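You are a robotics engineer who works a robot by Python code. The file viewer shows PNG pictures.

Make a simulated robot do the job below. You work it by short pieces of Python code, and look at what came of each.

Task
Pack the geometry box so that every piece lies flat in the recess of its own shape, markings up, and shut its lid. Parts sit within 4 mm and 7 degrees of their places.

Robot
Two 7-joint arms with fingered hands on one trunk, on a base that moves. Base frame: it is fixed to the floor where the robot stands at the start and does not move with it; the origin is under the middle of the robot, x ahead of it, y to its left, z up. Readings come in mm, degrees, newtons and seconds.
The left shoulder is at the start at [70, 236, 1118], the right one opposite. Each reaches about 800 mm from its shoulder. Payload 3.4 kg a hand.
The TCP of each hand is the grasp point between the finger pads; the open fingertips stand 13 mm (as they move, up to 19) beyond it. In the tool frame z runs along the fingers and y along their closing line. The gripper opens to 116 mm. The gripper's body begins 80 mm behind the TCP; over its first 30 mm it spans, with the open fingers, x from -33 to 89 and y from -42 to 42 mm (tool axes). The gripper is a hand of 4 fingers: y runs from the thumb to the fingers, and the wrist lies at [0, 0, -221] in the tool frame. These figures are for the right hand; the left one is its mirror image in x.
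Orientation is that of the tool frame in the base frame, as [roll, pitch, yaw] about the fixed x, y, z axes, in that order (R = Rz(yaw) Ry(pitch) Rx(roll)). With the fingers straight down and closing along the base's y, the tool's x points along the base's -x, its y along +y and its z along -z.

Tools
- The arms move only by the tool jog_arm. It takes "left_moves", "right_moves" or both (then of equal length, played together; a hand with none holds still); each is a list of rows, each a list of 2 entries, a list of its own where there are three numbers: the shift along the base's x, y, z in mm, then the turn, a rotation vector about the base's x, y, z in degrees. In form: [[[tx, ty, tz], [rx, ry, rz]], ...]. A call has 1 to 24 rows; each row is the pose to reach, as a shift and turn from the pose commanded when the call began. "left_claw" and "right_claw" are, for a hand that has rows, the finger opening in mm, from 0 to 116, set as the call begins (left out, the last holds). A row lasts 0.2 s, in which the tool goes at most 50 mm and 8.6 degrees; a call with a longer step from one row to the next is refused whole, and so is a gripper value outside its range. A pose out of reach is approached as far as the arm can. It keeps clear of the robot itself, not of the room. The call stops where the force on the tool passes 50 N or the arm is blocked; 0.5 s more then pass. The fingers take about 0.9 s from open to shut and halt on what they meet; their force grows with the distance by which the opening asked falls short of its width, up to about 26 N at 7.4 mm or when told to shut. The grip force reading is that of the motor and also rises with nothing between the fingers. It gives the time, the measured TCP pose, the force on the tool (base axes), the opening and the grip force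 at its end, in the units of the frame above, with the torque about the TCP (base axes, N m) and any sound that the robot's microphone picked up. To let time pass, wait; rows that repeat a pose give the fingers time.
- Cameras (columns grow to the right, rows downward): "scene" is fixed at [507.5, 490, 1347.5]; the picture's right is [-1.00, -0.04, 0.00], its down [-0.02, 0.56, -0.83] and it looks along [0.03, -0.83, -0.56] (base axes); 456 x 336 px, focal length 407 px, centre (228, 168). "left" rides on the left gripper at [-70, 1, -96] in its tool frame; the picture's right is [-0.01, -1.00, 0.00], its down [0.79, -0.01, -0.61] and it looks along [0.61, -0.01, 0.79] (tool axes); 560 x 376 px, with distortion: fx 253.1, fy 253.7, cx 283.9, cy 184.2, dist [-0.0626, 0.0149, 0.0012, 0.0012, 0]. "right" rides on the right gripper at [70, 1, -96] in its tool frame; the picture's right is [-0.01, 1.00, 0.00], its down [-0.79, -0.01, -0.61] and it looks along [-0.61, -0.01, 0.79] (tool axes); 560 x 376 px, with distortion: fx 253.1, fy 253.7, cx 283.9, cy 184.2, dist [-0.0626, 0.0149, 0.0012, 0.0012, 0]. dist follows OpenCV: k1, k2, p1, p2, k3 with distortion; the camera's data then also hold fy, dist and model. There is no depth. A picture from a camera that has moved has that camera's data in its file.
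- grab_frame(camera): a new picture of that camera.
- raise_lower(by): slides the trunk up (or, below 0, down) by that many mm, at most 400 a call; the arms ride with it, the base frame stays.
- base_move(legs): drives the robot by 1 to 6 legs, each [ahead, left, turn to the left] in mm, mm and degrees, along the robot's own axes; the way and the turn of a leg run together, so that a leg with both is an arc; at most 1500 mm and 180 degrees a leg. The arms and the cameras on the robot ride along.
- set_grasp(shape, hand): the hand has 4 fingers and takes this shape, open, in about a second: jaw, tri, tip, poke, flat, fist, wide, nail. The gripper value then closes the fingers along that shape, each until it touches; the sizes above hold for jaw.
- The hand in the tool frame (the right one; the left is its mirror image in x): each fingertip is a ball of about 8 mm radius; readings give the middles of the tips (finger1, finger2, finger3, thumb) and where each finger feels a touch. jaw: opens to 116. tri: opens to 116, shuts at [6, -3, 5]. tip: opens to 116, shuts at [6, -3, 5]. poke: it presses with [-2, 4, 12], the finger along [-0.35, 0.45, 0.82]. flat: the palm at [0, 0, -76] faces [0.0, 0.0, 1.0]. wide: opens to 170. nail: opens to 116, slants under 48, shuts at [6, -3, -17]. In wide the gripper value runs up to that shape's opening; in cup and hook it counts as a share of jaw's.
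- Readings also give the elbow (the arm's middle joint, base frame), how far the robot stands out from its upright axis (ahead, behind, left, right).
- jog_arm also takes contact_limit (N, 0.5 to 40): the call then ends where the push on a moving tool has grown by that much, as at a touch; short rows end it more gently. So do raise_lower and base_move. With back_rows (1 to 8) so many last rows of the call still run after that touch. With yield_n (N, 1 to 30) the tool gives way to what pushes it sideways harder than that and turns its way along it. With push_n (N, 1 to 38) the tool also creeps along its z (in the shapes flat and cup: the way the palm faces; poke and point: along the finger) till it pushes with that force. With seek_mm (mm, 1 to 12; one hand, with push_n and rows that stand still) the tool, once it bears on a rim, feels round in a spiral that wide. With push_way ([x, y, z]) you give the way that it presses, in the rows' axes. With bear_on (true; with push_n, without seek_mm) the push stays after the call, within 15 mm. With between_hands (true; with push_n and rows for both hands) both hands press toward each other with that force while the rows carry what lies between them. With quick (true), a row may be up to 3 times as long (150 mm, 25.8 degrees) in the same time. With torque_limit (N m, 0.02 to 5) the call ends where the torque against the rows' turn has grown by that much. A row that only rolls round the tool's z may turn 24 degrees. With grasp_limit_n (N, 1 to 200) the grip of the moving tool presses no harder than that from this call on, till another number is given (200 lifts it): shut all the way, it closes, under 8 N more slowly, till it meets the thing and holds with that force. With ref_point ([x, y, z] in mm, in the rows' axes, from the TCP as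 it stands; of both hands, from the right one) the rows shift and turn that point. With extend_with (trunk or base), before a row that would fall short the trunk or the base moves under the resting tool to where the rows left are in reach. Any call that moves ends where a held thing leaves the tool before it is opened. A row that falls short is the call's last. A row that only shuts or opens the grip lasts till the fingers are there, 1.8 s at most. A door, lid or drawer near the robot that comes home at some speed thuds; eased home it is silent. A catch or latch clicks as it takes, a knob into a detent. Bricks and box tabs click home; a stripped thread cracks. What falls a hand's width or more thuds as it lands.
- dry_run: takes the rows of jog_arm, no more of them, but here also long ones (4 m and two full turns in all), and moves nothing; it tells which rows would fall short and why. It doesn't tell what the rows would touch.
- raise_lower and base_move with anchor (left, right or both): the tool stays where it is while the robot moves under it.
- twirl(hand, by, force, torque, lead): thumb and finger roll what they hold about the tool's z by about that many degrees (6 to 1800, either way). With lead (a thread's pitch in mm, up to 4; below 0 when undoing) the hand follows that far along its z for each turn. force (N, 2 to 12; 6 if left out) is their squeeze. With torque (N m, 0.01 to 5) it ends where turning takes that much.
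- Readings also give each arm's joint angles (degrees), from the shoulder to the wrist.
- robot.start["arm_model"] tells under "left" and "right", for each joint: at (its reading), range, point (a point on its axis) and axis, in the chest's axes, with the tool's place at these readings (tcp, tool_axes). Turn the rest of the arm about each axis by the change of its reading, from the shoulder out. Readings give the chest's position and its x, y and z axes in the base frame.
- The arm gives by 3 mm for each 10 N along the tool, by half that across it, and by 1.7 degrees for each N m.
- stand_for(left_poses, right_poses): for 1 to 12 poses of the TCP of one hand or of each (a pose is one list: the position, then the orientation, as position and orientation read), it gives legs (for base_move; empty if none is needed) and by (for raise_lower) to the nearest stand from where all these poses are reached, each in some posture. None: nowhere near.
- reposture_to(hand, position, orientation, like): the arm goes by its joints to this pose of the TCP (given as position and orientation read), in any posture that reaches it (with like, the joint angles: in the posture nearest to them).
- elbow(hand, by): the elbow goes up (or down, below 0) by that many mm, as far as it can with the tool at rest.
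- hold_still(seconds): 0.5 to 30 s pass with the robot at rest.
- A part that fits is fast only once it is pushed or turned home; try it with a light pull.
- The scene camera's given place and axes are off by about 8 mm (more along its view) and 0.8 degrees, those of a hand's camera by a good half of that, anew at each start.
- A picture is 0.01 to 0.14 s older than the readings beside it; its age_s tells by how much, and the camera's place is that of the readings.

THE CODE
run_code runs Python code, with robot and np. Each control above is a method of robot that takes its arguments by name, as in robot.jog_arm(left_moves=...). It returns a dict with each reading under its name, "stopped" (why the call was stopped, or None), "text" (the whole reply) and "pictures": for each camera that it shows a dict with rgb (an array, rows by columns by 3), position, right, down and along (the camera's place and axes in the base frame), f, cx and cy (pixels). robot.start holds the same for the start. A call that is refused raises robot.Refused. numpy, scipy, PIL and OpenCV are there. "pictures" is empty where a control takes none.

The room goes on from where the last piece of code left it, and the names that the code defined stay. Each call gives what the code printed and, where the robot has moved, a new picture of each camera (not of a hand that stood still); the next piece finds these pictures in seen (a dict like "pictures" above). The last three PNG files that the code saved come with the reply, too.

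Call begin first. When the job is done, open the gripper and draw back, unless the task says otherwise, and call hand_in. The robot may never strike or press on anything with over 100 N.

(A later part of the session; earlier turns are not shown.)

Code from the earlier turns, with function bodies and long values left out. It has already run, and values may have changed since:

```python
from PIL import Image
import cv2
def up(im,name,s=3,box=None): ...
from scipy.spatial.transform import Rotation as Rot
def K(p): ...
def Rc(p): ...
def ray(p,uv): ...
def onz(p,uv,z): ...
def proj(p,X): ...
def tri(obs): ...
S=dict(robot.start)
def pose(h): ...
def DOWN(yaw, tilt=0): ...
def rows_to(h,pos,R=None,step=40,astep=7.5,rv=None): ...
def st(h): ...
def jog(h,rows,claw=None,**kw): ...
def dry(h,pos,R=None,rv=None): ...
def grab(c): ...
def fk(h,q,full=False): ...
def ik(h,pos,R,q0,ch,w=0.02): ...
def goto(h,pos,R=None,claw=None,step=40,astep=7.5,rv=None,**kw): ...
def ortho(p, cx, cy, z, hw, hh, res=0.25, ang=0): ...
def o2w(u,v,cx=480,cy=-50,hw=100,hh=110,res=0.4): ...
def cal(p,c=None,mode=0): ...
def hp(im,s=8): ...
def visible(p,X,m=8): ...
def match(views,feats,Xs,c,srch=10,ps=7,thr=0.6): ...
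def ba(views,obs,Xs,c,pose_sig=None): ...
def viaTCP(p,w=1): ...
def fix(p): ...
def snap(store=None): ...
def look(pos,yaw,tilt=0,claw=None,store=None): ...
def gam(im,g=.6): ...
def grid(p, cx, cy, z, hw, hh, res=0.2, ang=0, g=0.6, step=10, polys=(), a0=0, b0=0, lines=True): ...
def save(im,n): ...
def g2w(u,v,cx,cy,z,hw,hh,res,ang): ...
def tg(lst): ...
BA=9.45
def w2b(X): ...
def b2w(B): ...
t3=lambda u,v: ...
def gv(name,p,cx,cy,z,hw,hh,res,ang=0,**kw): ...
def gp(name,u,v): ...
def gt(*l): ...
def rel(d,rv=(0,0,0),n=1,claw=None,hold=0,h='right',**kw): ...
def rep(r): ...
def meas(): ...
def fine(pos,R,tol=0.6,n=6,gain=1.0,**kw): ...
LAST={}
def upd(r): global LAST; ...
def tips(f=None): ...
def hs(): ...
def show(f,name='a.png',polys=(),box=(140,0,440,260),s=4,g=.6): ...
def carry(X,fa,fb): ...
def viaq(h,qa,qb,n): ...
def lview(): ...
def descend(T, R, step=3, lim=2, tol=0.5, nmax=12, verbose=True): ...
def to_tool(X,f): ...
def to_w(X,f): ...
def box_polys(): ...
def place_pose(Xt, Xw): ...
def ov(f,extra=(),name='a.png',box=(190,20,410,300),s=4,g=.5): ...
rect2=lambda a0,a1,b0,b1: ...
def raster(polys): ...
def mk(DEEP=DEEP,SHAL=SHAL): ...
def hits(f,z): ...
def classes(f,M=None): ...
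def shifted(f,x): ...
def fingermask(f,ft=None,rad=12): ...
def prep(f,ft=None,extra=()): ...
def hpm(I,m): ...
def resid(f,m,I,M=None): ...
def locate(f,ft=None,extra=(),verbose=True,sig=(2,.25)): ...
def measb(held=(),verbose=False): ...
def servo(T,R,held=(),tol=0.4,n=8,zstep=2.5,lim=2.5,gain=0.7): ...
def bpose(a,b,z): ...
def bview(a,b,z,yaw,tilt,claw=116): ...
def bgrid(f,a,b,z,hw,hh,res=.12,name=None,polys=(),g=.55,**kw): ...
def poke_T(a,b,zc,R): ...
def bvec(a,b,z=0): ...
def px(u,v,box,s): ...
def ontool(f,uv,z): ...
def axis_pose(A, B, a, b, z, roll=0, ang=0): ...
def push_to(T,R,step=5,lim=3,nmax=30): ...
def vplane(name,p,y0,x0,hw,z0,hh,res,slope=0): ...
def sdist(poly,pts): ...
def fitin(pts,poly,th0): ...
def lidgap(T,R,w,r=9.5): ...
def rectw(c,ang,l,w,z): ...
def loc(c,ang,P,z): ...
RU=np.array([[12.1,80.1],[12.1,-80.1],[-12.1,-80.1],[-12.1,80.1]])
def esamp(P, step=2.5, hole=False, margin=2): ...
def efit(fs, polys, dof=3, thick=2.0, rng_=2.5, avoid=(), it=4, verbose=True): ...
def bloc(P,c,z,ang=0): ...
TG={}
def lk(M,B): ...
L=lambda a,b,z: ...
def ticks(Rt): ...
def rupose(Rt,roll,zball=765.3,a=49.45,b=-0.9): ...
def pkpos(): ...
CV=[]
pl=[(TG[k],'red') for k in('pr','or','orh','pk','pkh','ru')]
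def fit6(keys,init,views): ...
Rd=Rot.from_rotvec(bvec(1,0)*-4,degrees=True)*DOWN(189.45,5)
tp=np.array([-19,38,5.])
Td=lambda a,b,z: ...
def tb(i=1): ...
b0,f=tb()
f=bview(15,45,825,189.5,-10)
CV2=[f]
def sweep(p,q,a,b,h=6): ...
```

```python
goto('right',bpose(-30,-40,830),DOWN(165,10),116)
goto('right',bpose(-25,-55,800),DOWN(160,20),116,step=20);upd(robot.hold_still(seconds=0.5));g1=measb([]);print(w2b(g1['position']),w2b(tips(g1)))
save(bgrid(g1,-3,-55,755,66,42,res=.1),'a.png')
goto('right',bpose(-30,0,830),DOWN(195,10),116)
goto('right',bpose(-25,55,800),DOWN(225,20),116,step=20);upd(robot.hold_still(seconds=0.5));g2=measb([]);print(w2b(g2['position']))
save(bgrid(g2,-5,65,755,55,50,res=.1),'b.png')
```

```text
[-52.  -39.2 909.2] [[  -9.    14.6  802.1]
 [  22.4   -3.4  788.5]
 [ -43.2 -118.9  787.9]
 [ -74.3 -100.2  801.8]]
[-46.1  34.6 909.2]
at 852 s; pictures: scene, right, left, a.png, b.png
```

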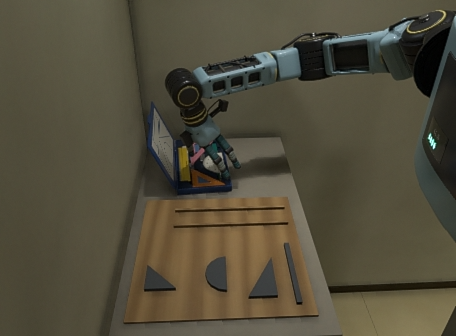

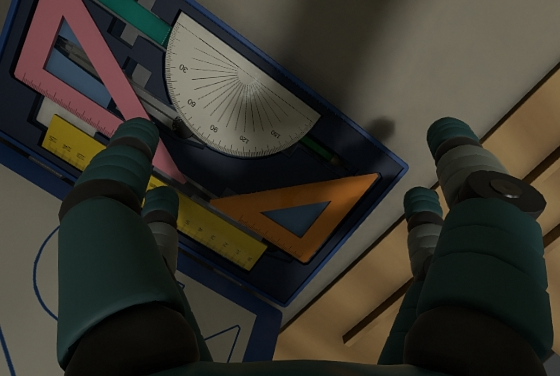

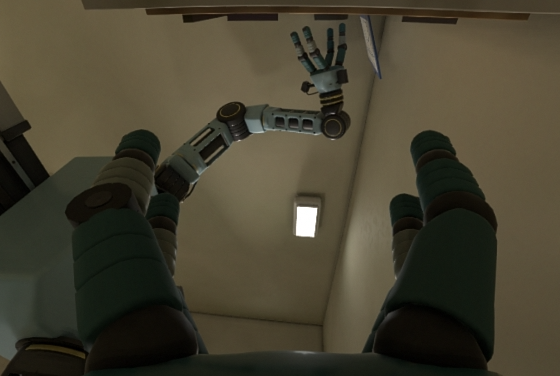

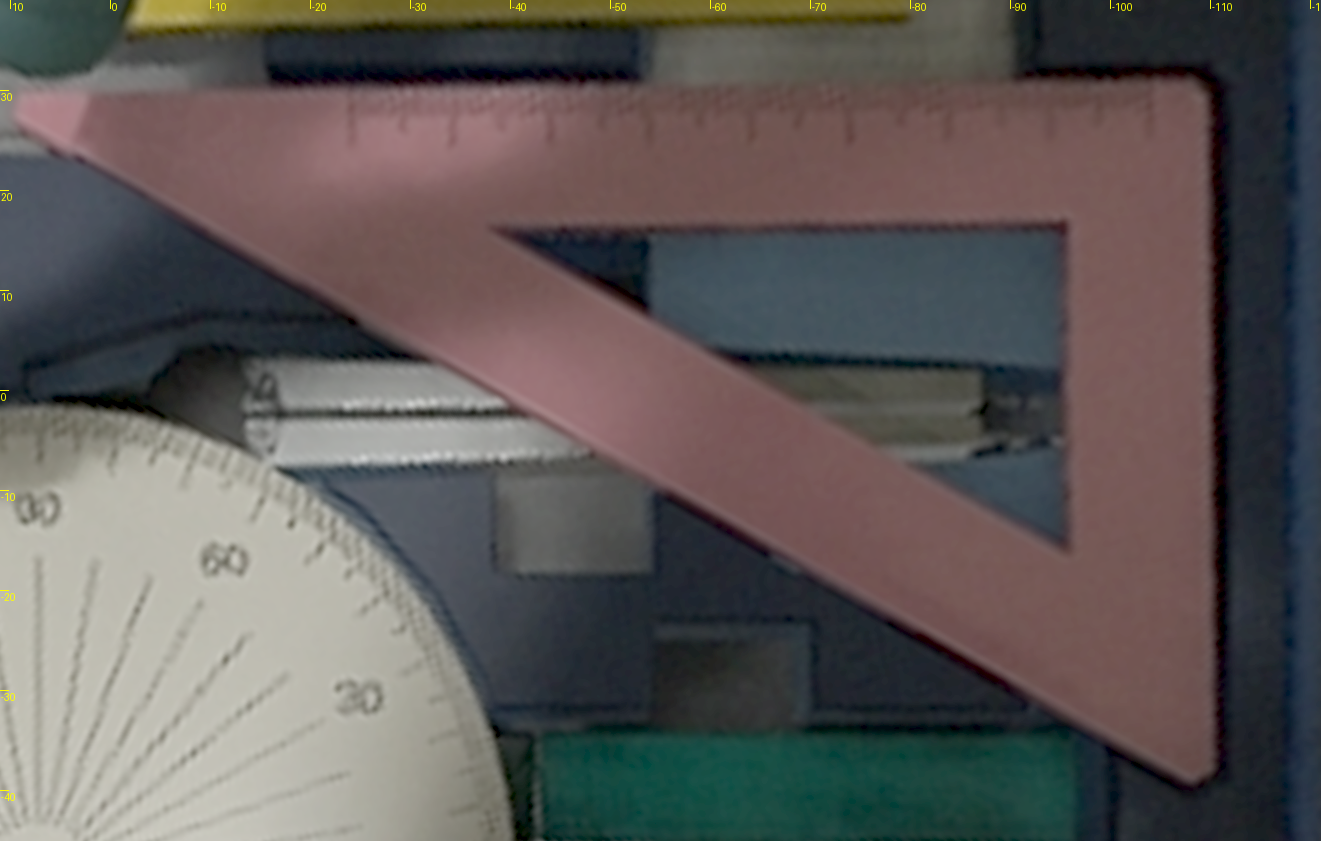

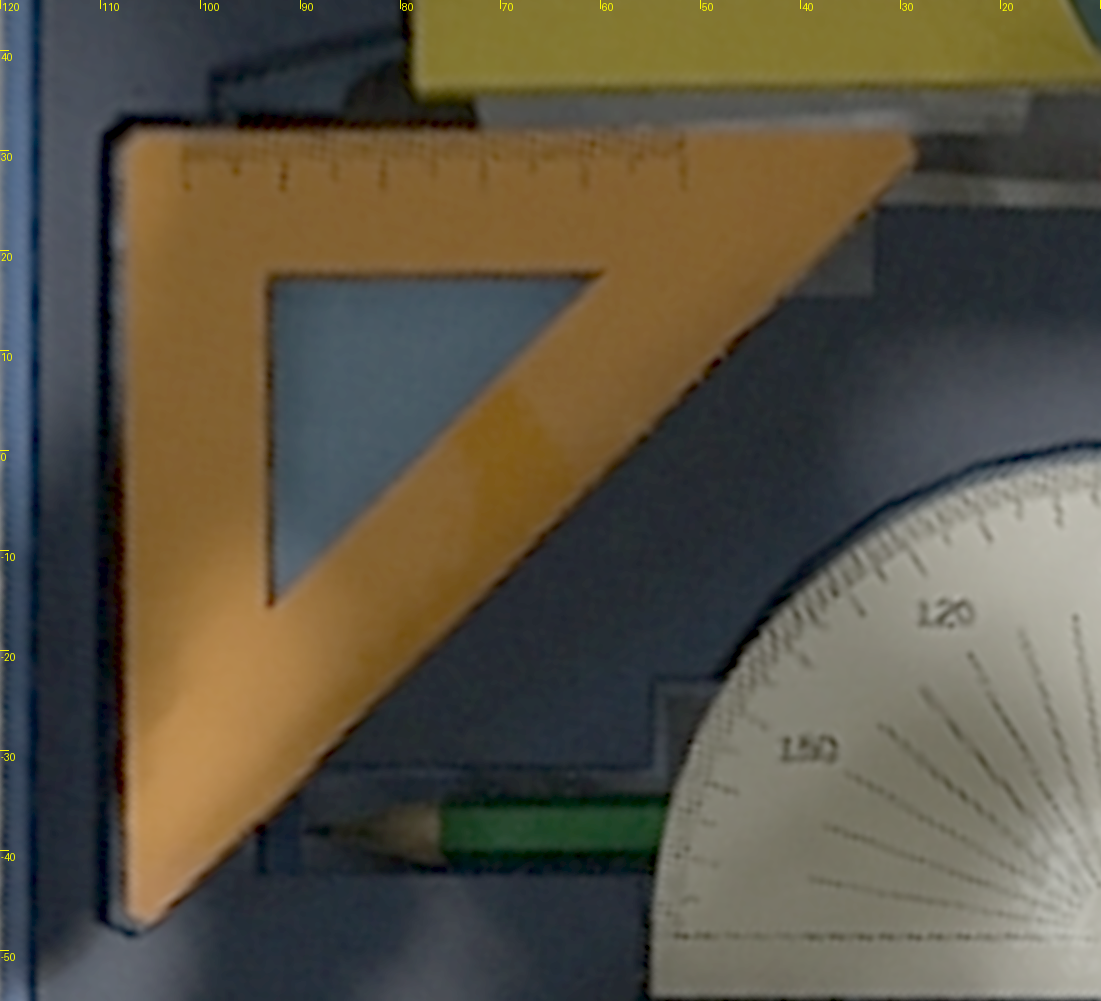

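```python
LV=[]
goto('right',bpose(-20,60,860),DOWN(189.5,0),116)
goto('right',bpose(30,50,905),DOWN(189.5,0),116);upd(robot.hold_still(seconds=0.5));LV.append(meas()[2])
goto('right',bpose(20,150,900),DOWN(140,0),60)
goto('right',bpose(85,190,850),DOWN(99.5,-12),50);upd(robot.hold_still(seconds=0.5));LV.append(meas()[2])
def lidpt(th,r,b,off=0):
    t=np.radians(th);return bpose(71.5-r*np.cos(t)+off*np.sin(t),b,759+r*np.sin(t)+off*np.cos(t))
def lidpoly(th,R=135,off=0): return np.array([lidpt(th,0,118,off),lidpt(th,R,118,off),lidpt(th,R,-121,off),lidpt(th,0,-121,off)])
show(LV[0],'a.png',[(lidpoly(112),'red')],box=(60,0,480,300),s=3,g=.5)
show(LV[1],'b.png',[(lidpoly(112),'red')],box=(180,40,460,340),s=4,g=.5);
```

```text
at 859 s; pictures: scene, right, left, a.png, b.png
```

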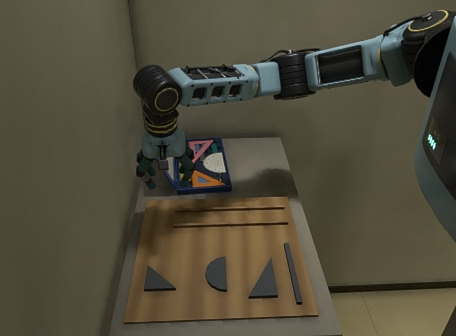

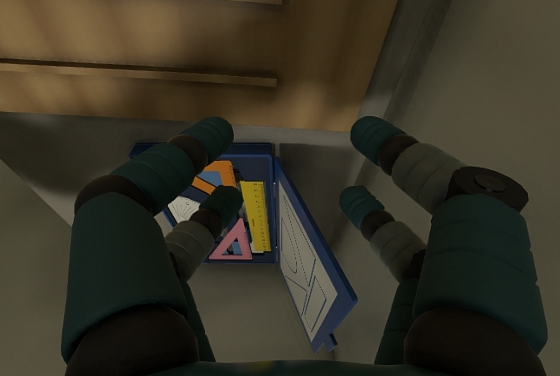

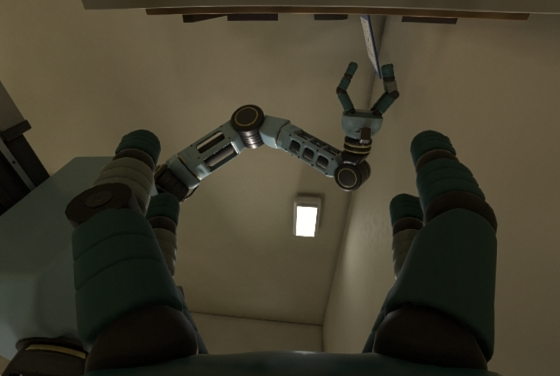

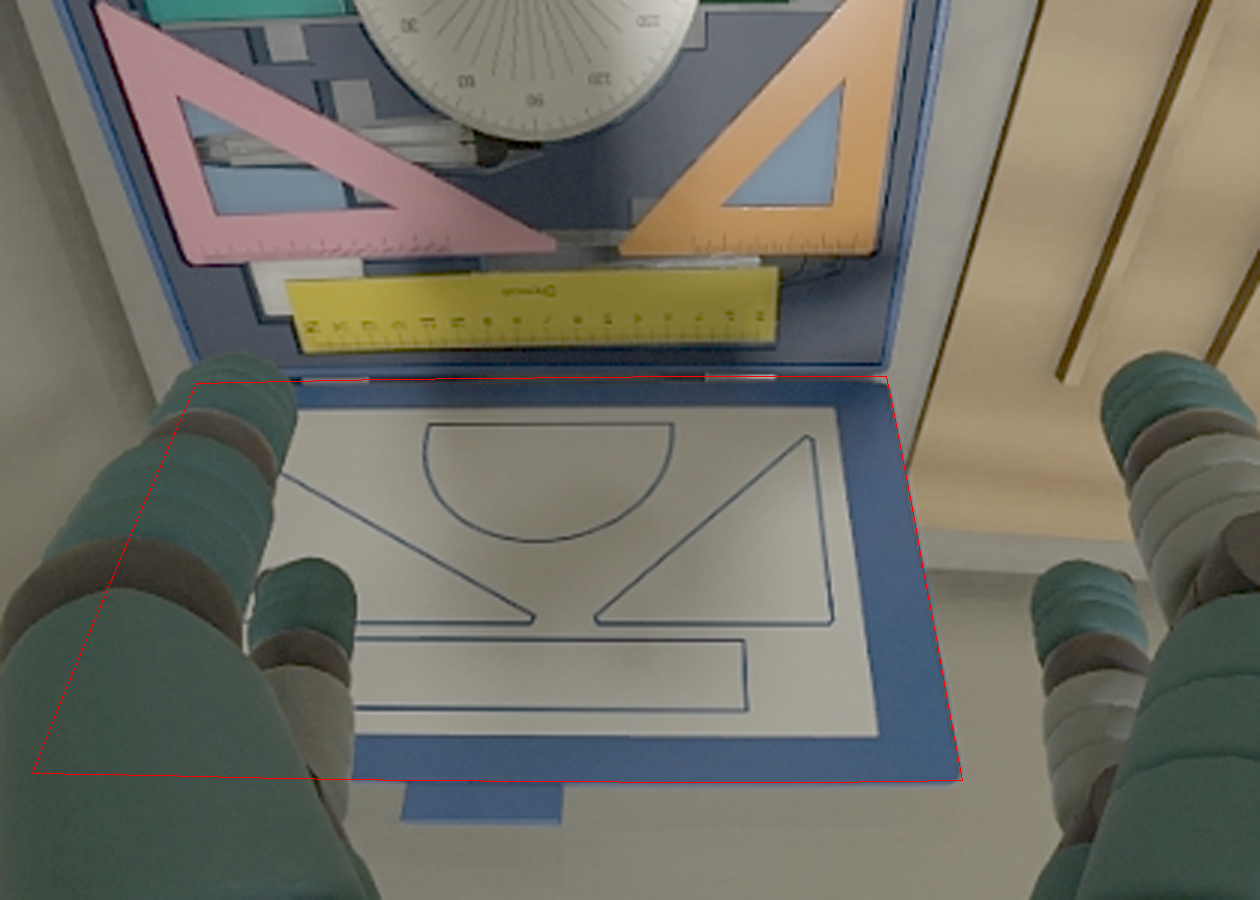

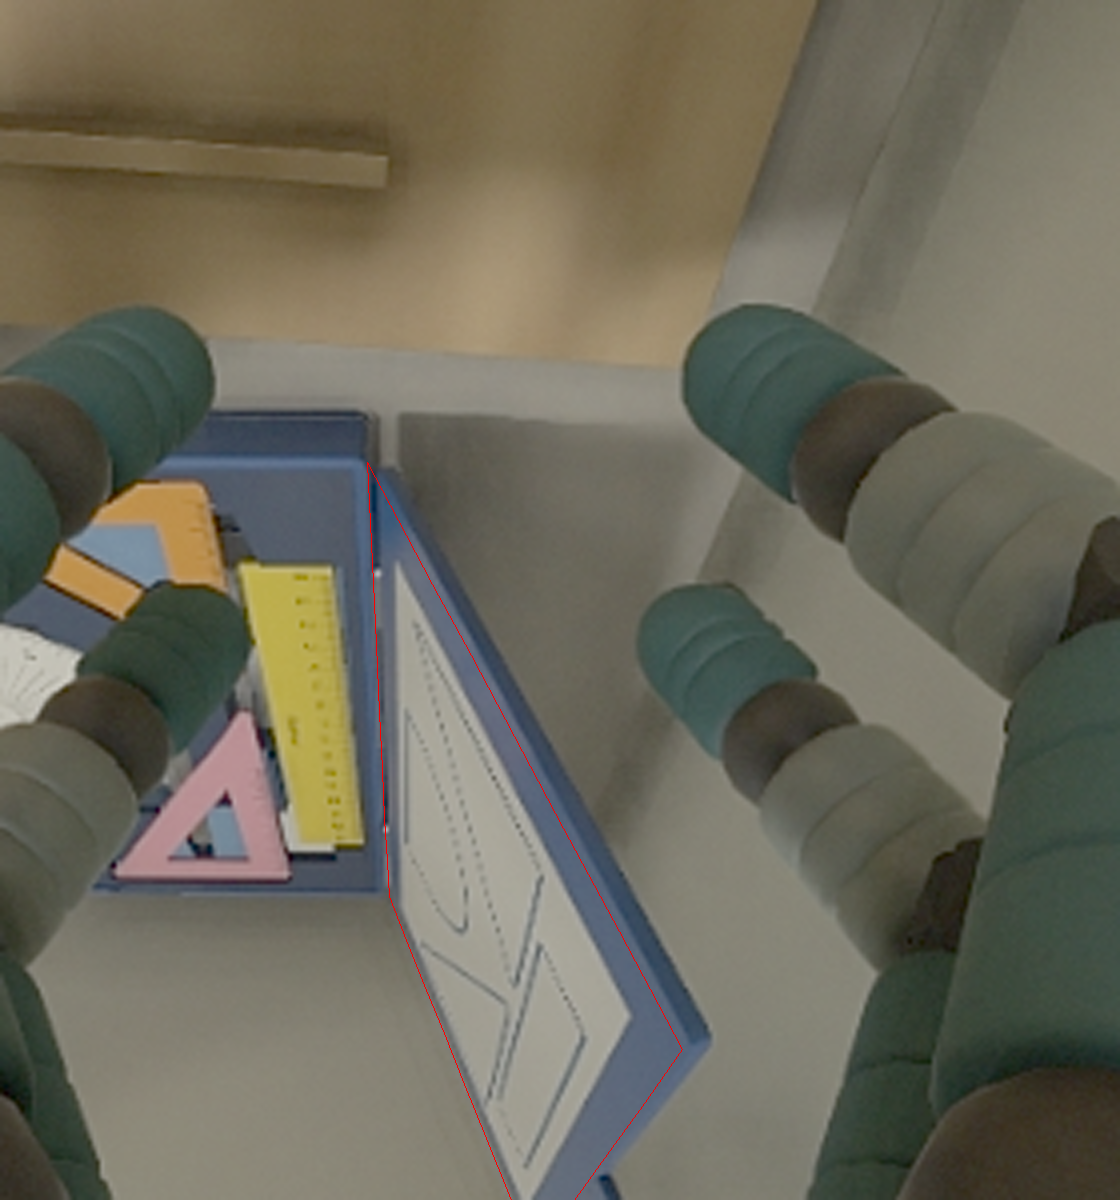

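```python
for u_,v_ in[(940,2),(820,300),(700,570)]:
    X=onz(LV[1],np.array([180+u_/4,40+v_/4]),740.5);print('table edge',X,w2b(X))
sc=seen['scene']
for uv in[(129,3),(137,65),(144,122)]:
    o,r=ray(sc,np.array(uv,float));s_=(-640+.115*o[0]-o[1])/(r[1]-.115*r[0]);X=o+r*s_;print('corner',X,w2b(X))
save(up(gam(sc['rgb'][0:220,90:250],.6),5),'a.png') if 'up' in globals() else None
def forkpose(th,phi,r=123,b=60,off=3):
    R=DOWN(189.45,phi-90);return lidpt(th,r,b,off)-R.apply([0,0,5]),R
for th_,phi in[(112,82),(90,80),(60,70),(30,52),(12,42)]:
    T,R=forkpose(th_,phi);print(th_,w2b(T),'wrist',w2b(T+R.apply([0,0,-221])),'cam',w2b(T+R.apply([89,0,-90])),'rear',w2b(T+R.apply([-28,0,0])))
```

```text
table edge [ 752.8 -177.2  740.5] [173.7 210.2 740.5]
table edge [ 759.6 -238.1  740.5] [170.4 148.9 740.5]
table edge [ 767.  -327.5  740.5] [163.   59.6 740.5]
corner [ 791.4 -549.  1127.7] [ 150.7 -162.9 1127.7]
corner [ 791.4 -549.   971.7] [ 150.7 -162.9  971.7]
corner [ 792.3 -548.9  802.2] [ 151.6 -163.   802.2]
Traceback (most recent call last):
  File "code144", line 6, in <module>
    save(up(gam(sc['rgb'][0:220,90:250],.6),5),'a.png') if 'up' in globals() else None
         ~~^^^^^^^^^^^^^^^^^^^^^^^^^^^^^^^^^^^
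  File "code1", line 10, in up
    Image.fromarray(cv2.resize(im,None,fx=s,fy=s,interpolation=cv2.INTER_CUBIC)).save(name)
    ~~~~~~~~~~~~~~~~~~~~~~~~~~~~~~~~~~~~~~~~~~~~~~~~~~~~~~~~~~~~~~~~~~~~~~~~~~~~~~~~~^^^^^^
ValueError: unknown file extension:
at 859 s; pictures: none, as the robot has not moved
```

```python
def forkpose(th,phi,r=123,b=62,off=3):
    R=DOWN(189.45,phi-90);return lidpt(th,r,b,off)-R.apply([0,0,5]),R
for th_,phi in[(112,82),(90,80),(60,70),(30,52),(12,42)]:
    T,R=forkpose(th_,phi);print(th_,w2b(T),'wrist',w2b(T+R.apply([0,0,-221])),'cam',w2b(T+R.apply([89,0,-90])),'rear',w2b(T+R.apply([-28,0,0])))
T0,R0=forkpose(112,82)
goto('right',bpose(40,170,920),DOWN(120,-8),40)
goto('right',bpose(70,90,935),R0,40)
goto('right',T0+bvec(-6,0,42),R0,step=15,contact_limit=4)
f=fine(T0+bvec(0,0,28),R0,gain=.7,tol=1,n=2,contact_limit=3)
print(w2b(tips(f)),S['right_joint angles'])
show(f,'a.png',[(lidpoly(112,off=1.3),'red')],box=(100,0,460,300),s=3,g=.5);
```

```text
112 [119.7  62.  876.9] wrist [  88.9   62.  1095.7] cam [ 19.   62.  953.6] rear [147.4  62.  880.8]
90 [ 73.6  62.  886.9] wrist [  35.3   62.  1104.6] cam [-29.6  62.  960.1] rear [101.2  62.  891.8]
60 [ 10.9  62.  871.7] wrist [ -64.7   62.  1079.4] cam [-103.5   62.   925.9] rear [ 37.2  62.  881.3]
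30 [-36.6  62.  827. ] wrist [-172.7   62.  1001.2] cam [-162.1   62.   843.2] rear [-14.5  62.  844.3]
12 [-51.9  62.  790.9] wrist [-216.1   62.   938.7] cam [-178.3   62.   784.9] rear [-33.2  62.  811.7]
SHORT 5.290899584649243 [68.8, 57.3, -57.2, 87.6, 75.3, -95.9, -74.5]
fine 2 err [0.1 0.4 0.4] [0.1 0.1 0.2] F [0.7, 0.5, 0.2] 
[[102.   90.7 899.1]
 [138.5  89.3 904.5]
 [139.7  35.  903.4]
 [101.9  33.8 898. ]] [73.6, 46.1, -61.8, 64.6, 72.0, -91.3, -85.4]
at 868 s; pictures: scene, right, left, a.png
```

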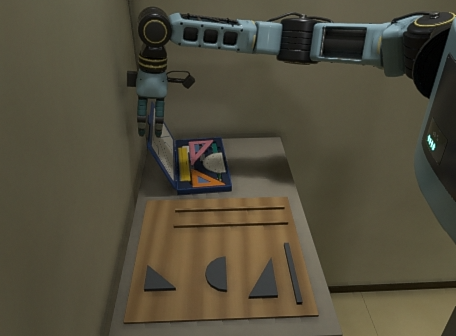

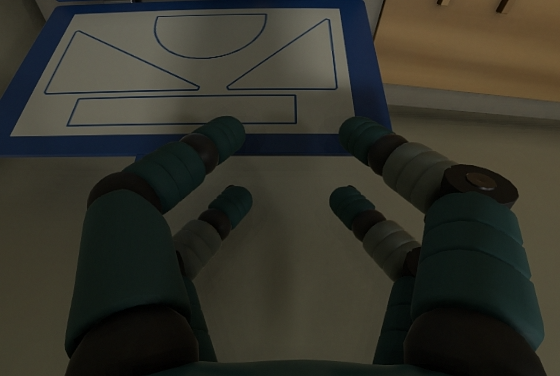

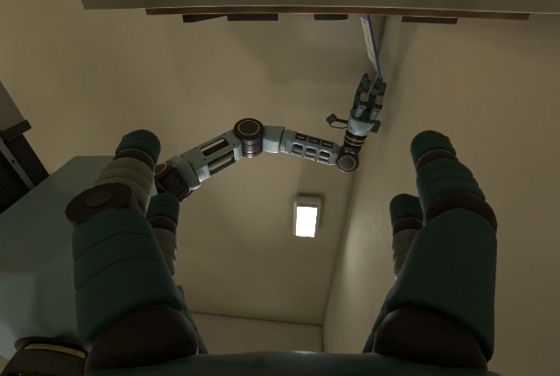

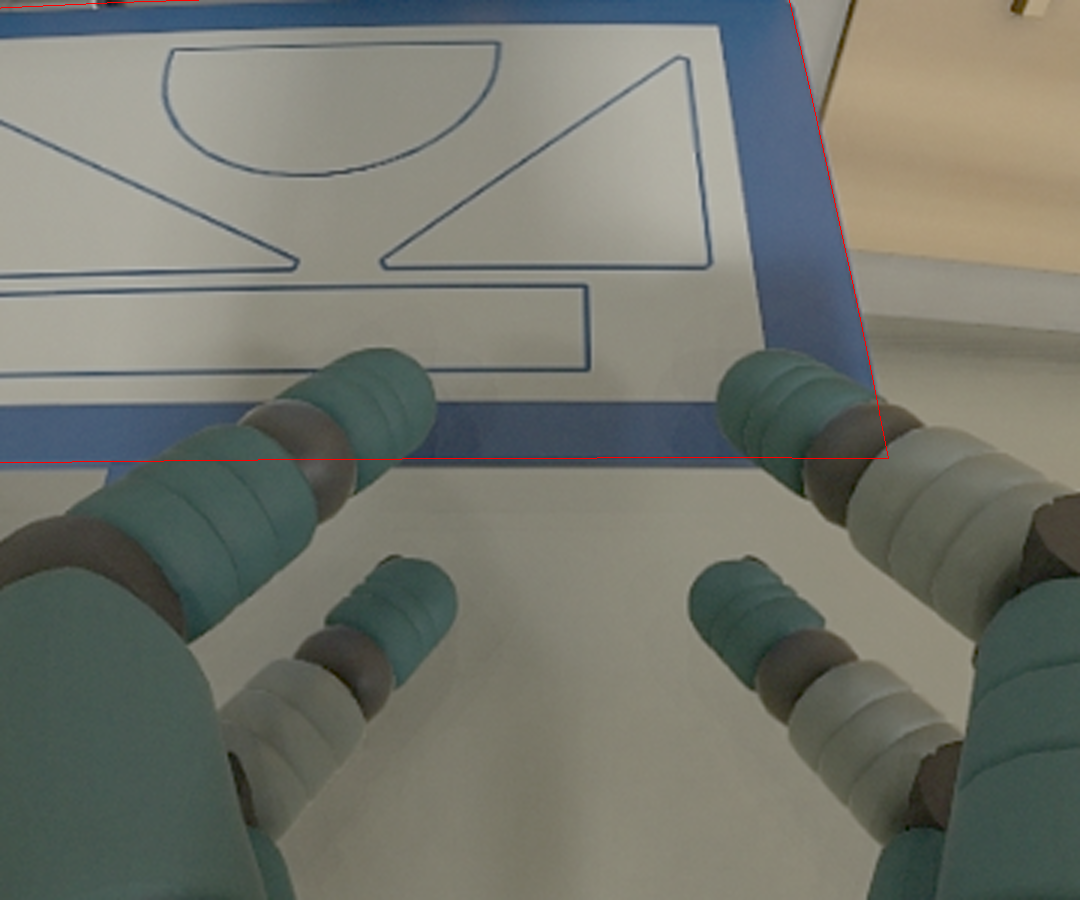

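```python
rel(T0+bvec(1.5,0,0)-f['T'],n=6,hold=1,contact_limit=3);print(S['stopped'],S['right_ft_force'],LAST.get('right_touch'))
t,R,f=meas();print(w2b(tips(f)))
PH=lambda th:np.interp(th,[5,12,30,60,90,112],[40,42,52,70,80,82])
def arc(th0,th1,step=2.5,lim=4,**kw):
    t,R,f=meas();Ta,Ra=forkpose(th0,PH(th0),**kw);e=Ta-t;er=(Ra*R.inv()).as_rotvec(degrees=True)
    ths=np.linspace(th0,th1,int(np.ceil(abs(th1-th0)/step))+1)[1:];rows=[]
    for i,x in enumerate(ths):
        T,Rr=forkpose(x,PH(x),**kw);k=min(1,(i+1)/3)
        rows.append([(T-Ta+e*k).tolist(),((Rr*Ra.inv()).as_rotvec(degrees=True)+er*k).tolist()])
    upd(robot.jog_arm(right_moves=rows,contact_limit=lim))
    t,R,f=meas();print(th1,S['stopped'],S['right_ft_force'],LAST.get('right_touch'),w2b(t)-w2b(forkpose(th1,PH(th1),**kw)[0]),S['right_joint angles'],LAST.get('sound'));return f
if not S['stopped']:
    f=arc(112,98)
if not S['stopped']:
    f=arc(98,75)
show(f,'a.png',[(lidpoly(75,off=1.3),'red')],box=(0,0,560,376),s=2,g=.5);
```

```text
None [0.2, 0.5, -0.4] None
[[102.4  90.4 873. ]
 [138.9  88.9 878.3]
 [140.   34.6 877.3]
 [102.2  33.5 871.9]]
98 None [0.6, -0.2, 0.5] None [ 0.7  1.5 -0.5] [67.4, 53.4, -60.6, 76.4, 72.7, -88.1, -81.1] None
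75 None [0.3, 0.3, -0.5] None [-1.9 -0.   0.7] [58.5, 69.6, -57.4, 96.9, 76.4, -79.2, -75.2] None
at 873 s; pictures: scene, right, left, a.png
```

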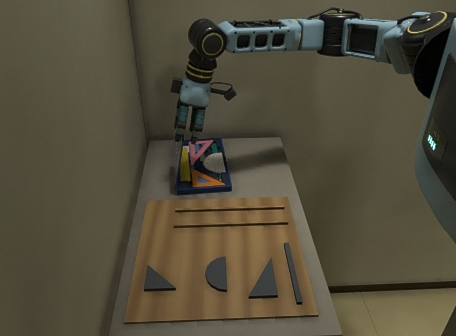

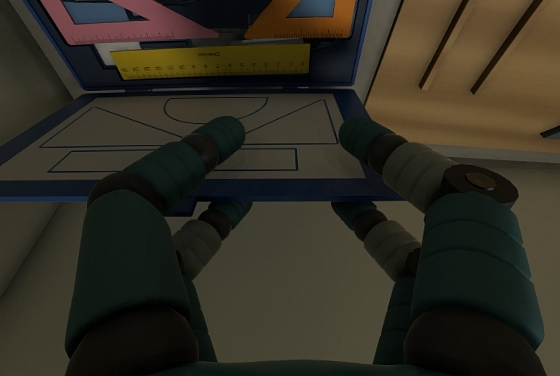

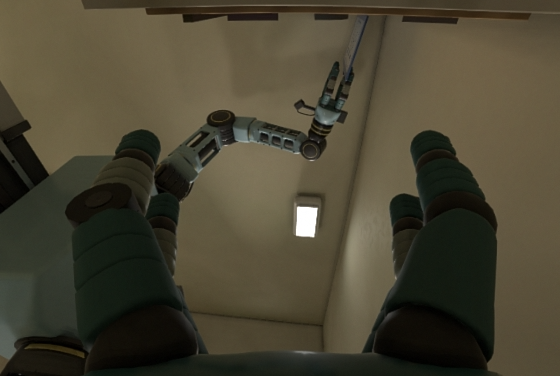

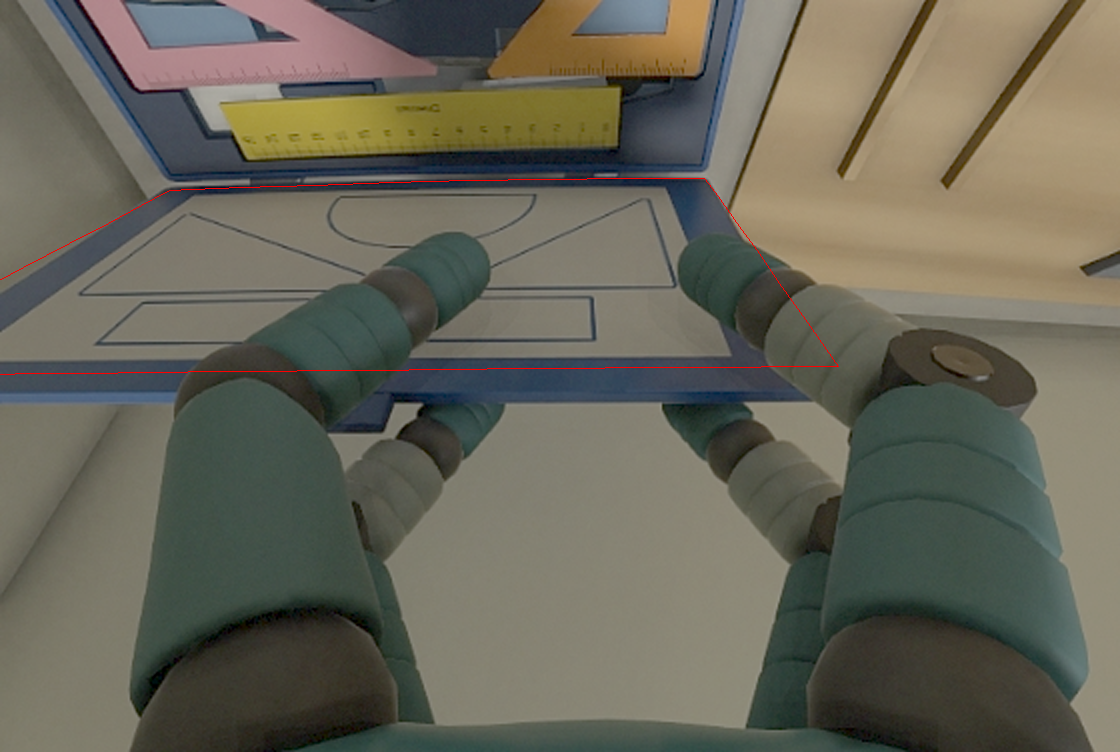

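```python
print(S['right_elbow'])
f=arc(75,60);print(S['right_elbow'])
if not S['stopped'] and S['right_elbow'][1]>-520:
    f=arc(60,45);print(S['right_elbow'])
show(f,'a.png',[(lidpoly(45,off=1.3),'red')],box=(0,0,560,376),s=2,g=.5);
```

```text
[297.4, -452.1, 1085.8]
60 None [0.4, 0.1, -0.4] None [ 0.6 -0.1 -1.3] [52.1, 79.8, -57.7, 107.6, 76.4, -67.5, -72.2] None
[255.0, -470.1, 1099.0]
45 None [-0.7, -0.4, 0.3] [None, None, None, [12.0, -43.0, -12.8]] [-0.  -1.7  0.7] [45.3, 92.1, -61.7, 117.8, 72.0, -47.6, -66.8] None
[204.1, -481.7, 1131.5]
at 877 s; pictures: scene, right, left, a.png
```

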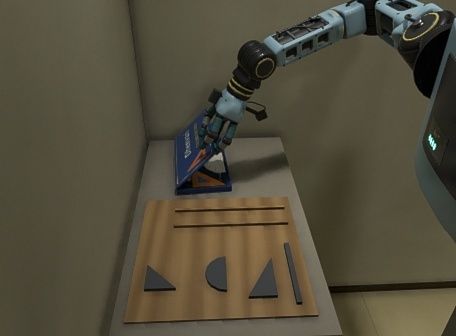

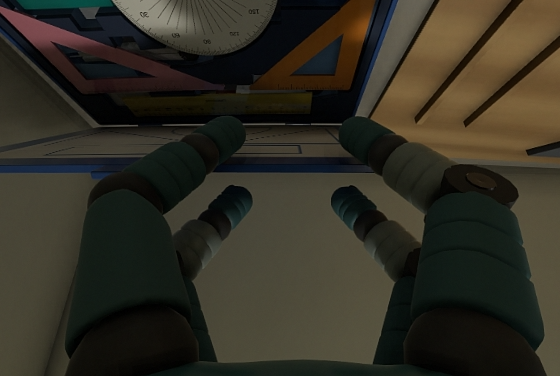

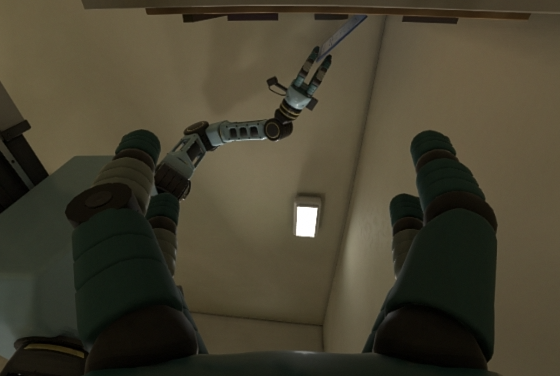

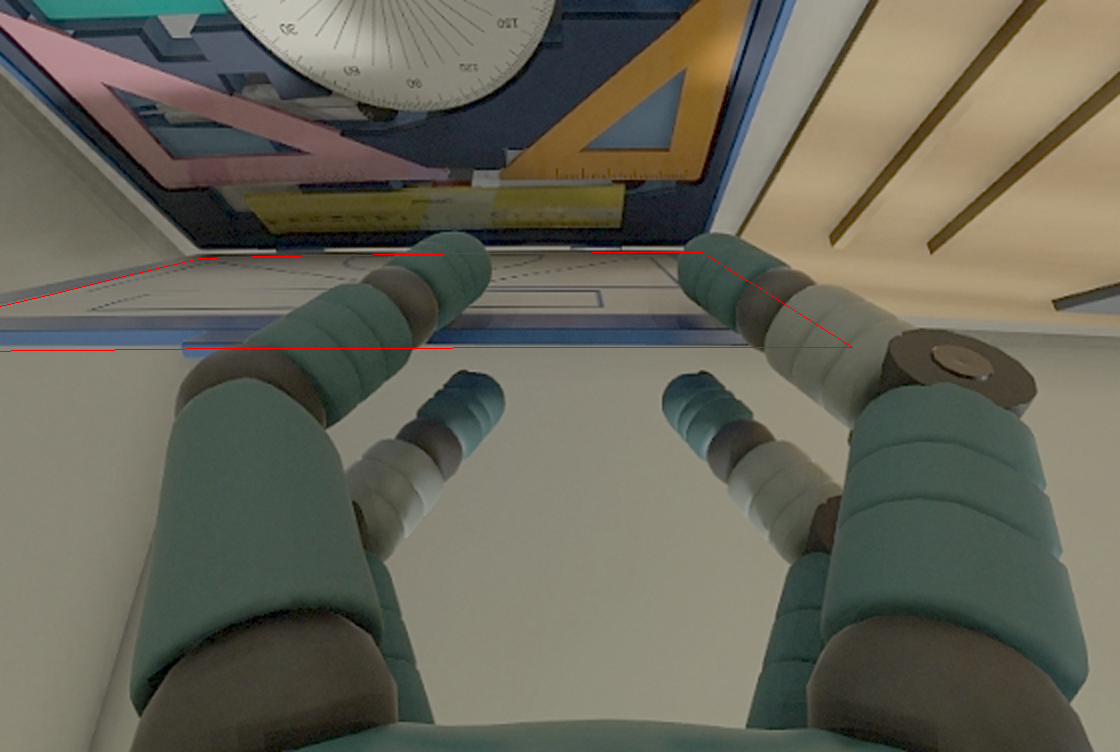

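```python
FB=np.array([19,0,5.])
def ballpose(a,z,phi,b=74):
    R=DOWN(189.45,phi-90);return bpose(a,b,z)-R.apply(FB),R
def follow(path,lim=4):
    t,R,f=meas();rows=[]
    for p in path:
        T,Rr=ballpose(*p);rows.append([(T-t).tolist(),(Rr*R.inv()).as_rotvec(degrees=True).tolist()])
    upd(robot.jog_arm(right_moves=rows,contact_limit=lim))
    t,R,f=meas();print(S['stopped'],S['right_ft_force'],LAST.get('right_touch'),w2b(t+R.apply(FB)),S['right_joint angles'],S['right_elbow'],[l for l in LAST['text'].split('\n') if 'sound' in l.lower() or 'heard' in l.lower()]);return f
print(w2b(f['T']+f['R'].apply(FB)))
ar=lambda be,b=74:(71.5-127*np.cos(np.radians(be)),759+127*np.sin(np.radians(be)),np.interp(be,[6,20,38],[46,52,61]),b)
f=follow([ar(38,66),ar(37,70)]+[ar(x) for x in np.arange(36,19,-2)])
if not S['stopped']: f=follow([ar(x) for x in np.arange(18,7,-2)])
show(f,'a.png',[(lidpoly(11,off=1.3),'red')],box=(0,0,560,376),s=2,g=.5);
```

```text
[-30.   60.3 839.6]
None [-0.3, -0.1, -1.2] None [-47.3  75.4 802.5] [39.3, 97.2, -70.1, 124.2, 47.6, -29.0, -46.3] [193.5, -478.1, 1144.4] []
None [-0.1, -0.7, -0.1] None [-54.8  73.8 776.2] [39.6, 96.9, -78.9, 122.6, 22.6, -20.4, -26.0] [187.9, -480.7, 1139.0] []
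at 882 s; pictures: scene, right, a.png
```

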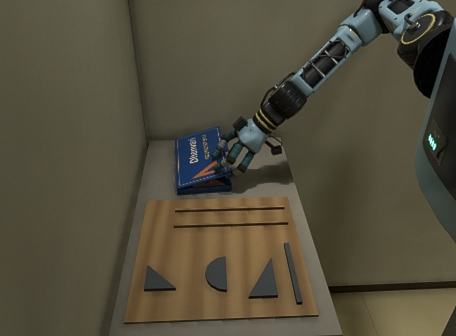

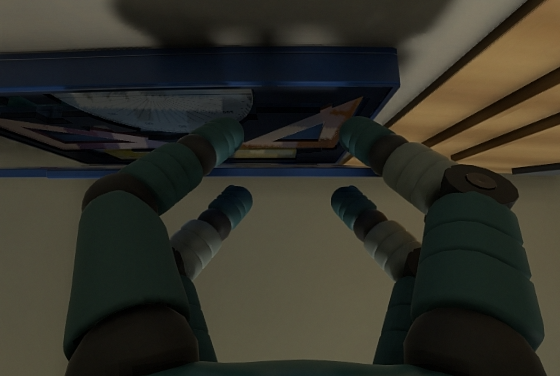

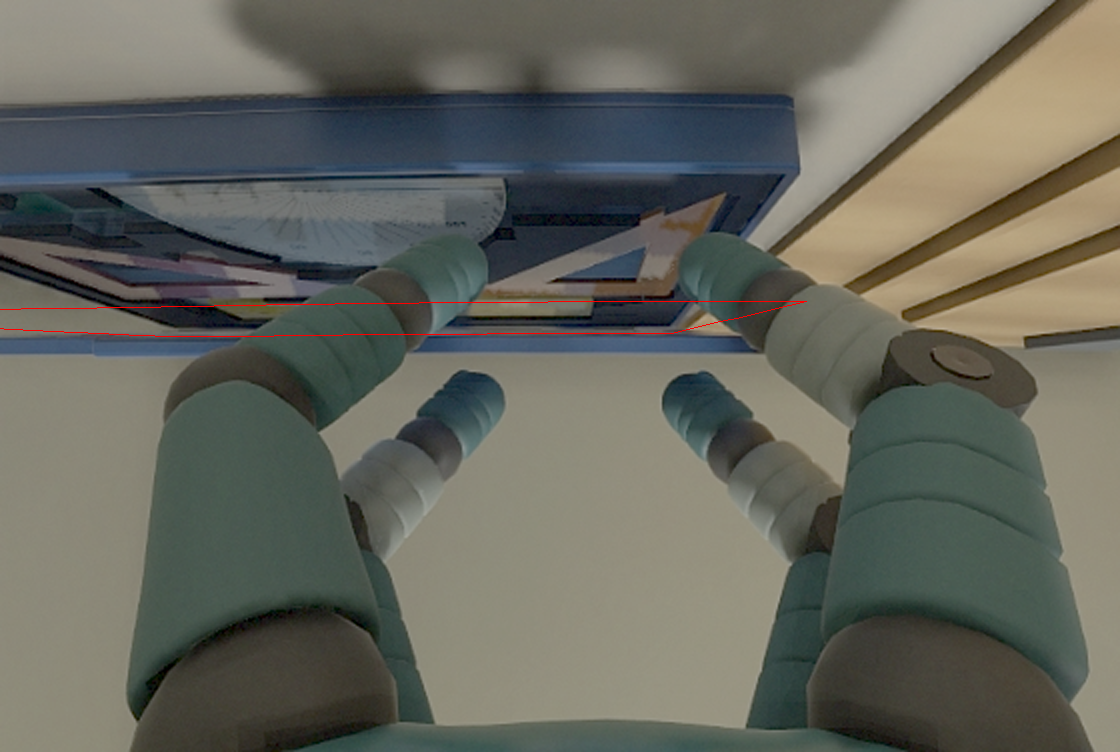

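```python
pts=[(-57,774),(-59.5,772),(-62,770.5),(-64.5,769),(-67,767.7),(-69,766.6),(-71,765.5),(-72.5,764.5),(-74,763.5),(-75.5,762.7),(-77,762),(-79,761.5),(-82,761.5)]
f=follow([(a,z,46,74) for a,z in pts],lim=4)
print(LAST['text'][-900:])
show(f,'a.png',[(lidpoly(0,off=0),'red')],box=(0,0,560,376),s=2,g=.5);
```

```text
None [0.5, 0.3, -0.2] None [-82.1  75.1 761.8] [42.2, 99.2, -87.9, 124.6, 1.2, -19.1, -7.3] [179.1, -479.0, 1141.2] ['heard: click']
.8, -66.1, 5.0], [-19.4, -66.1, 4.9]]
left_joint angles: [21.3, 60.4, -57.5, 80.1, -16.1, 74.8, -35.5]
left_elbow: [257.5, 492.4, 990.6]
right_position: [532.2, -351.0, 778.8]
right_orientation: [-179.9, 44.2, -170.8]
right_ft_force: [0.5, 0.3, -0.2]
right_ft_torque: [0.02, 0.03, -0.01]
right_gripper_width: 40.4
right_gripper_force: 0.0
right_shape: jaw
right_fingertips: [[18.5, 28.4, 3.7], [-18.4, 27.8, 4.3], [-19.3, -27.4, 4.5], [18.7, -28.4, 4.3]]
right_joint angles: [42.2, 99.2, -87.9, 124.6, 1.2, -19.1, -7.3]
right_elbow: [179.1, -479.0, 1141.2]
right joints allow a turn about the tool's z of: [220.0, -260.0]
trunk travel left (down, up): [-640.0, 300.0]
robot x, y, heading: [121.2, 28.1, 0.2]
stands out: [459.0, 263.0, 531.0, 572.0]
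chest position: [119.8, 30.2, 1131.0]
chest axes: [[1.0, 0.0002, -0.0014], [-0.0002, 1.0, 0.0002], [0.0014, -0.0002, 1.0]]
heard: click
stops so far: 1
at 885 s; pictures: scene, right, a.png
```

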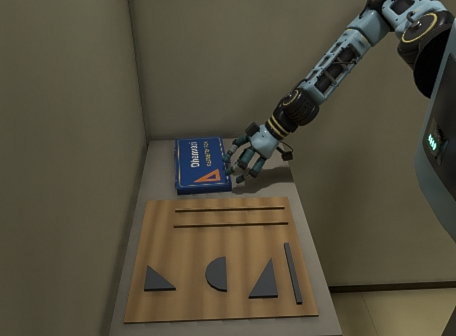

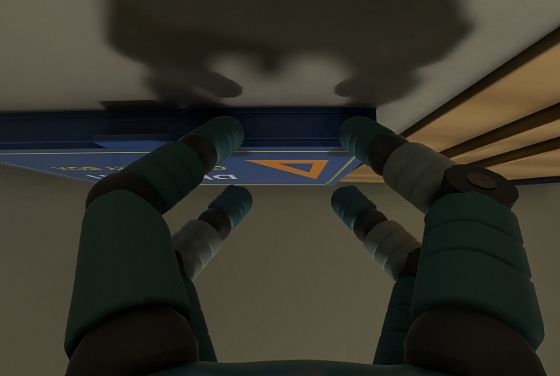

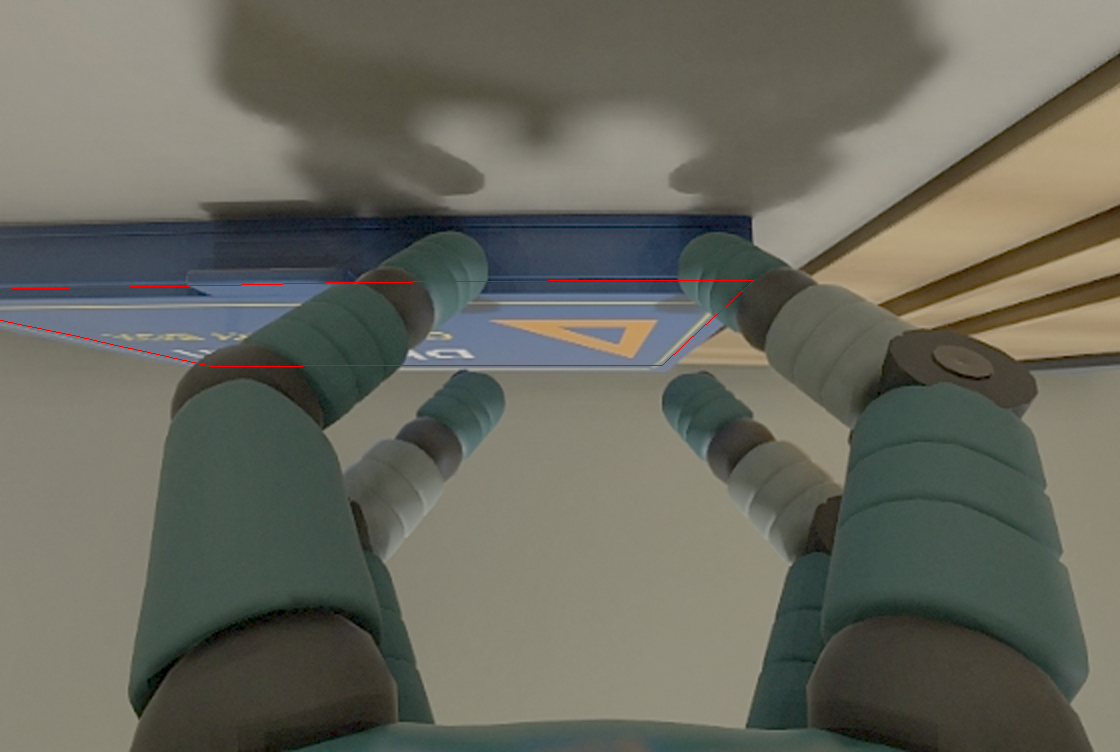

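```python
save(bgrid(f,-60,30,759,90,25,res=.15),'c.png')
rel(bvec(-8,0,40),n=4)
Rv=DOWN(189.45,-12)
goto('right',bpose(-52,0,800)-Rv.apply(FB),Rv,claw=60,step=15,astep=5)
goto('right',bpose(-52,0,779)-Rv.apply(FB),Rv,step=10,contact_limit=4)
t,R,f=meas();print(w2b(tips(f)))
rel([0,0,-12],n=8,contact_limit=7);t,R,f=meas();print(w2b(tips(f)),[l for l in LAST['text'].split('\n') if 'heard' in l]);hs()
rel([0,0,40],n=4)
goto('right',bpose(0,175,830),DOWN(130,-20),claw=90,step=25)
goto('right',bpose(5,160,790),DOWN(99.45,-38),step=15,astep=5);upd(robot.hold_still(seconds=0.5));t,R,g=meas();print(w2b(g['position']),w2b(tips(g)))
show(g,'a.png',[],box=(120,60,440,220),s=4,g=.45);
```

```text
[[-51.3  36.7 780.2]
 [-14.1  37.1 787.6]
 [-14.5 -38.1 786.1]
 [-51.2 -38.6 778.6]]
[[-52.   36.4 771. ]
 [-13.7  35.7 779.5]
 [-14.1 -39.5 778.3]
 [-50.8 -40.  770.7]] []
w 59.8 gf 0.1 F [0.5, -0.9, 4.4] tips [[19.5, 38.5, 4.6], [-19.7, 37.9, 4.3], [-19.2, -37.3, 5.6], [18.3, -37.9, 5.3]] touch [[23.0, 40.4, 12.7], None, None, None] stopped in row 8 (right hand): the force on the tool changed by as much as was asked; the commanded pose now lies on the row's line, as far along as the tool got
[  6.4 270.9 821. ] [[ 61.  173.4 773.2]
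 [ 60.8 143.3 796.1]
 [-44.7 143.4 796.5]
 [-45.1 172.7 773.8]]
at 899 s; pictures: scene, right, c.png, a.png
```

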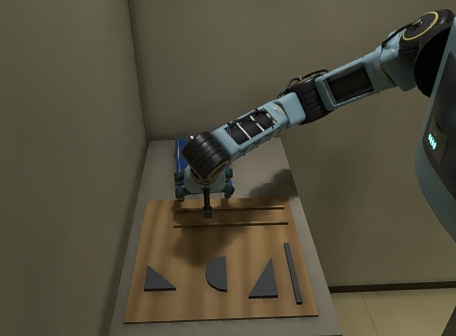

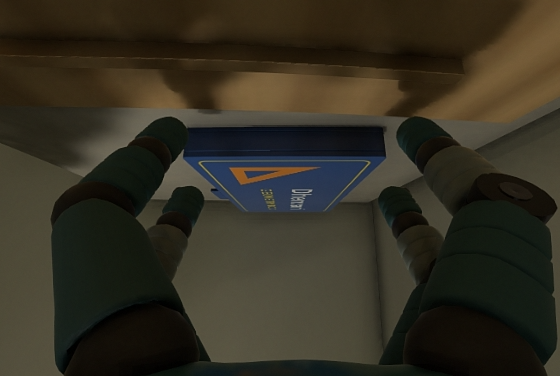

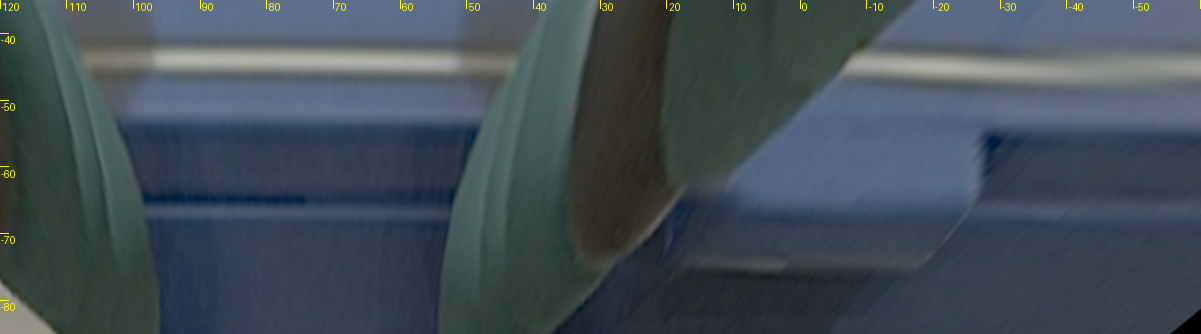

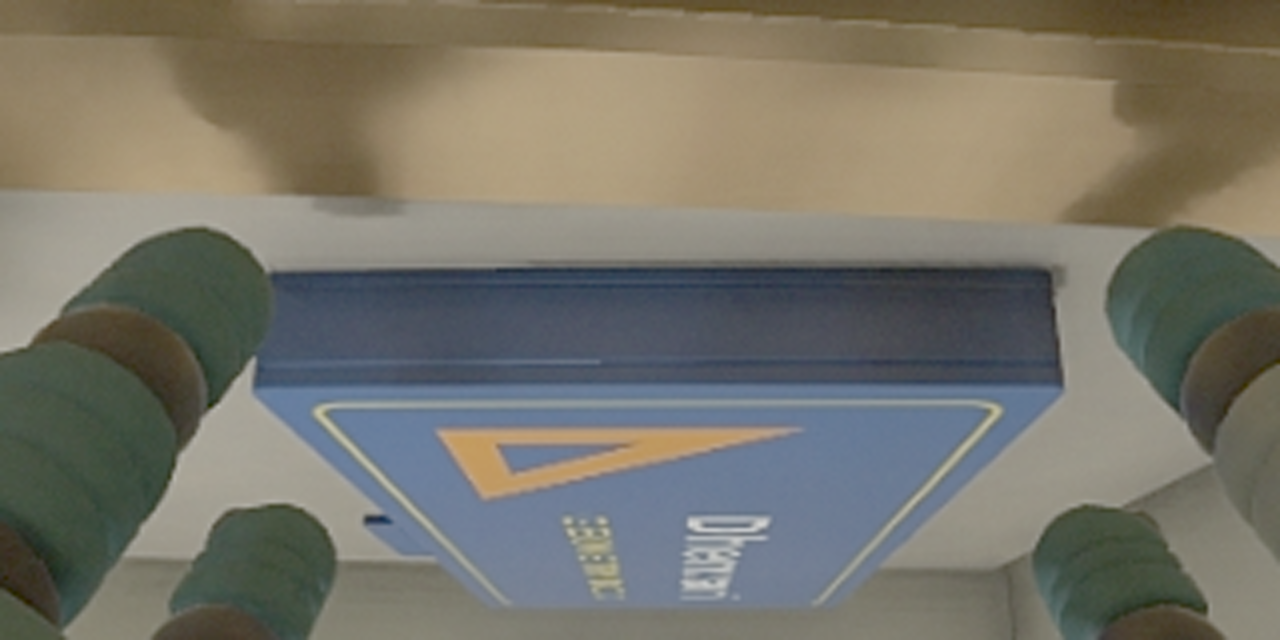

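```python
goto('right',bpose(-20,150,880),DOWN(110,-20),claw=116,step=25)
goto('right',np.array([470,-300,940]),DOWN(150,-10),step=30)
goto('left',pose('left')[0]+[-40,40,70],pose('left')[1],step=25)
upd(robot.hold_still(seconds=1.5));st('right');st('left')
p=grab('scene');Image.fromarray(cv2.resize(gam(p['rgb'],.7)[100:336,100:360],None,fx=4,fy=4,interpolation=cv2.INTER_CUBIC)).save('a.png')
```

```text
right t 904.7 pos [467.4, -299.5, 941.0] ori [-179.9, 9.8, 150.0] F [0.0, 0.4, 0.8] w 115.6 gf 0.0 stop None
left t 904.7 pos [458.4, 260.1, 880.0] ori [-171.1, -89.9, -98.9] F [0.2, -0.3, -0.1] w 115.7 gf 0.0 stop None
at 905 s; pictures: scene, right, left, a.png
```

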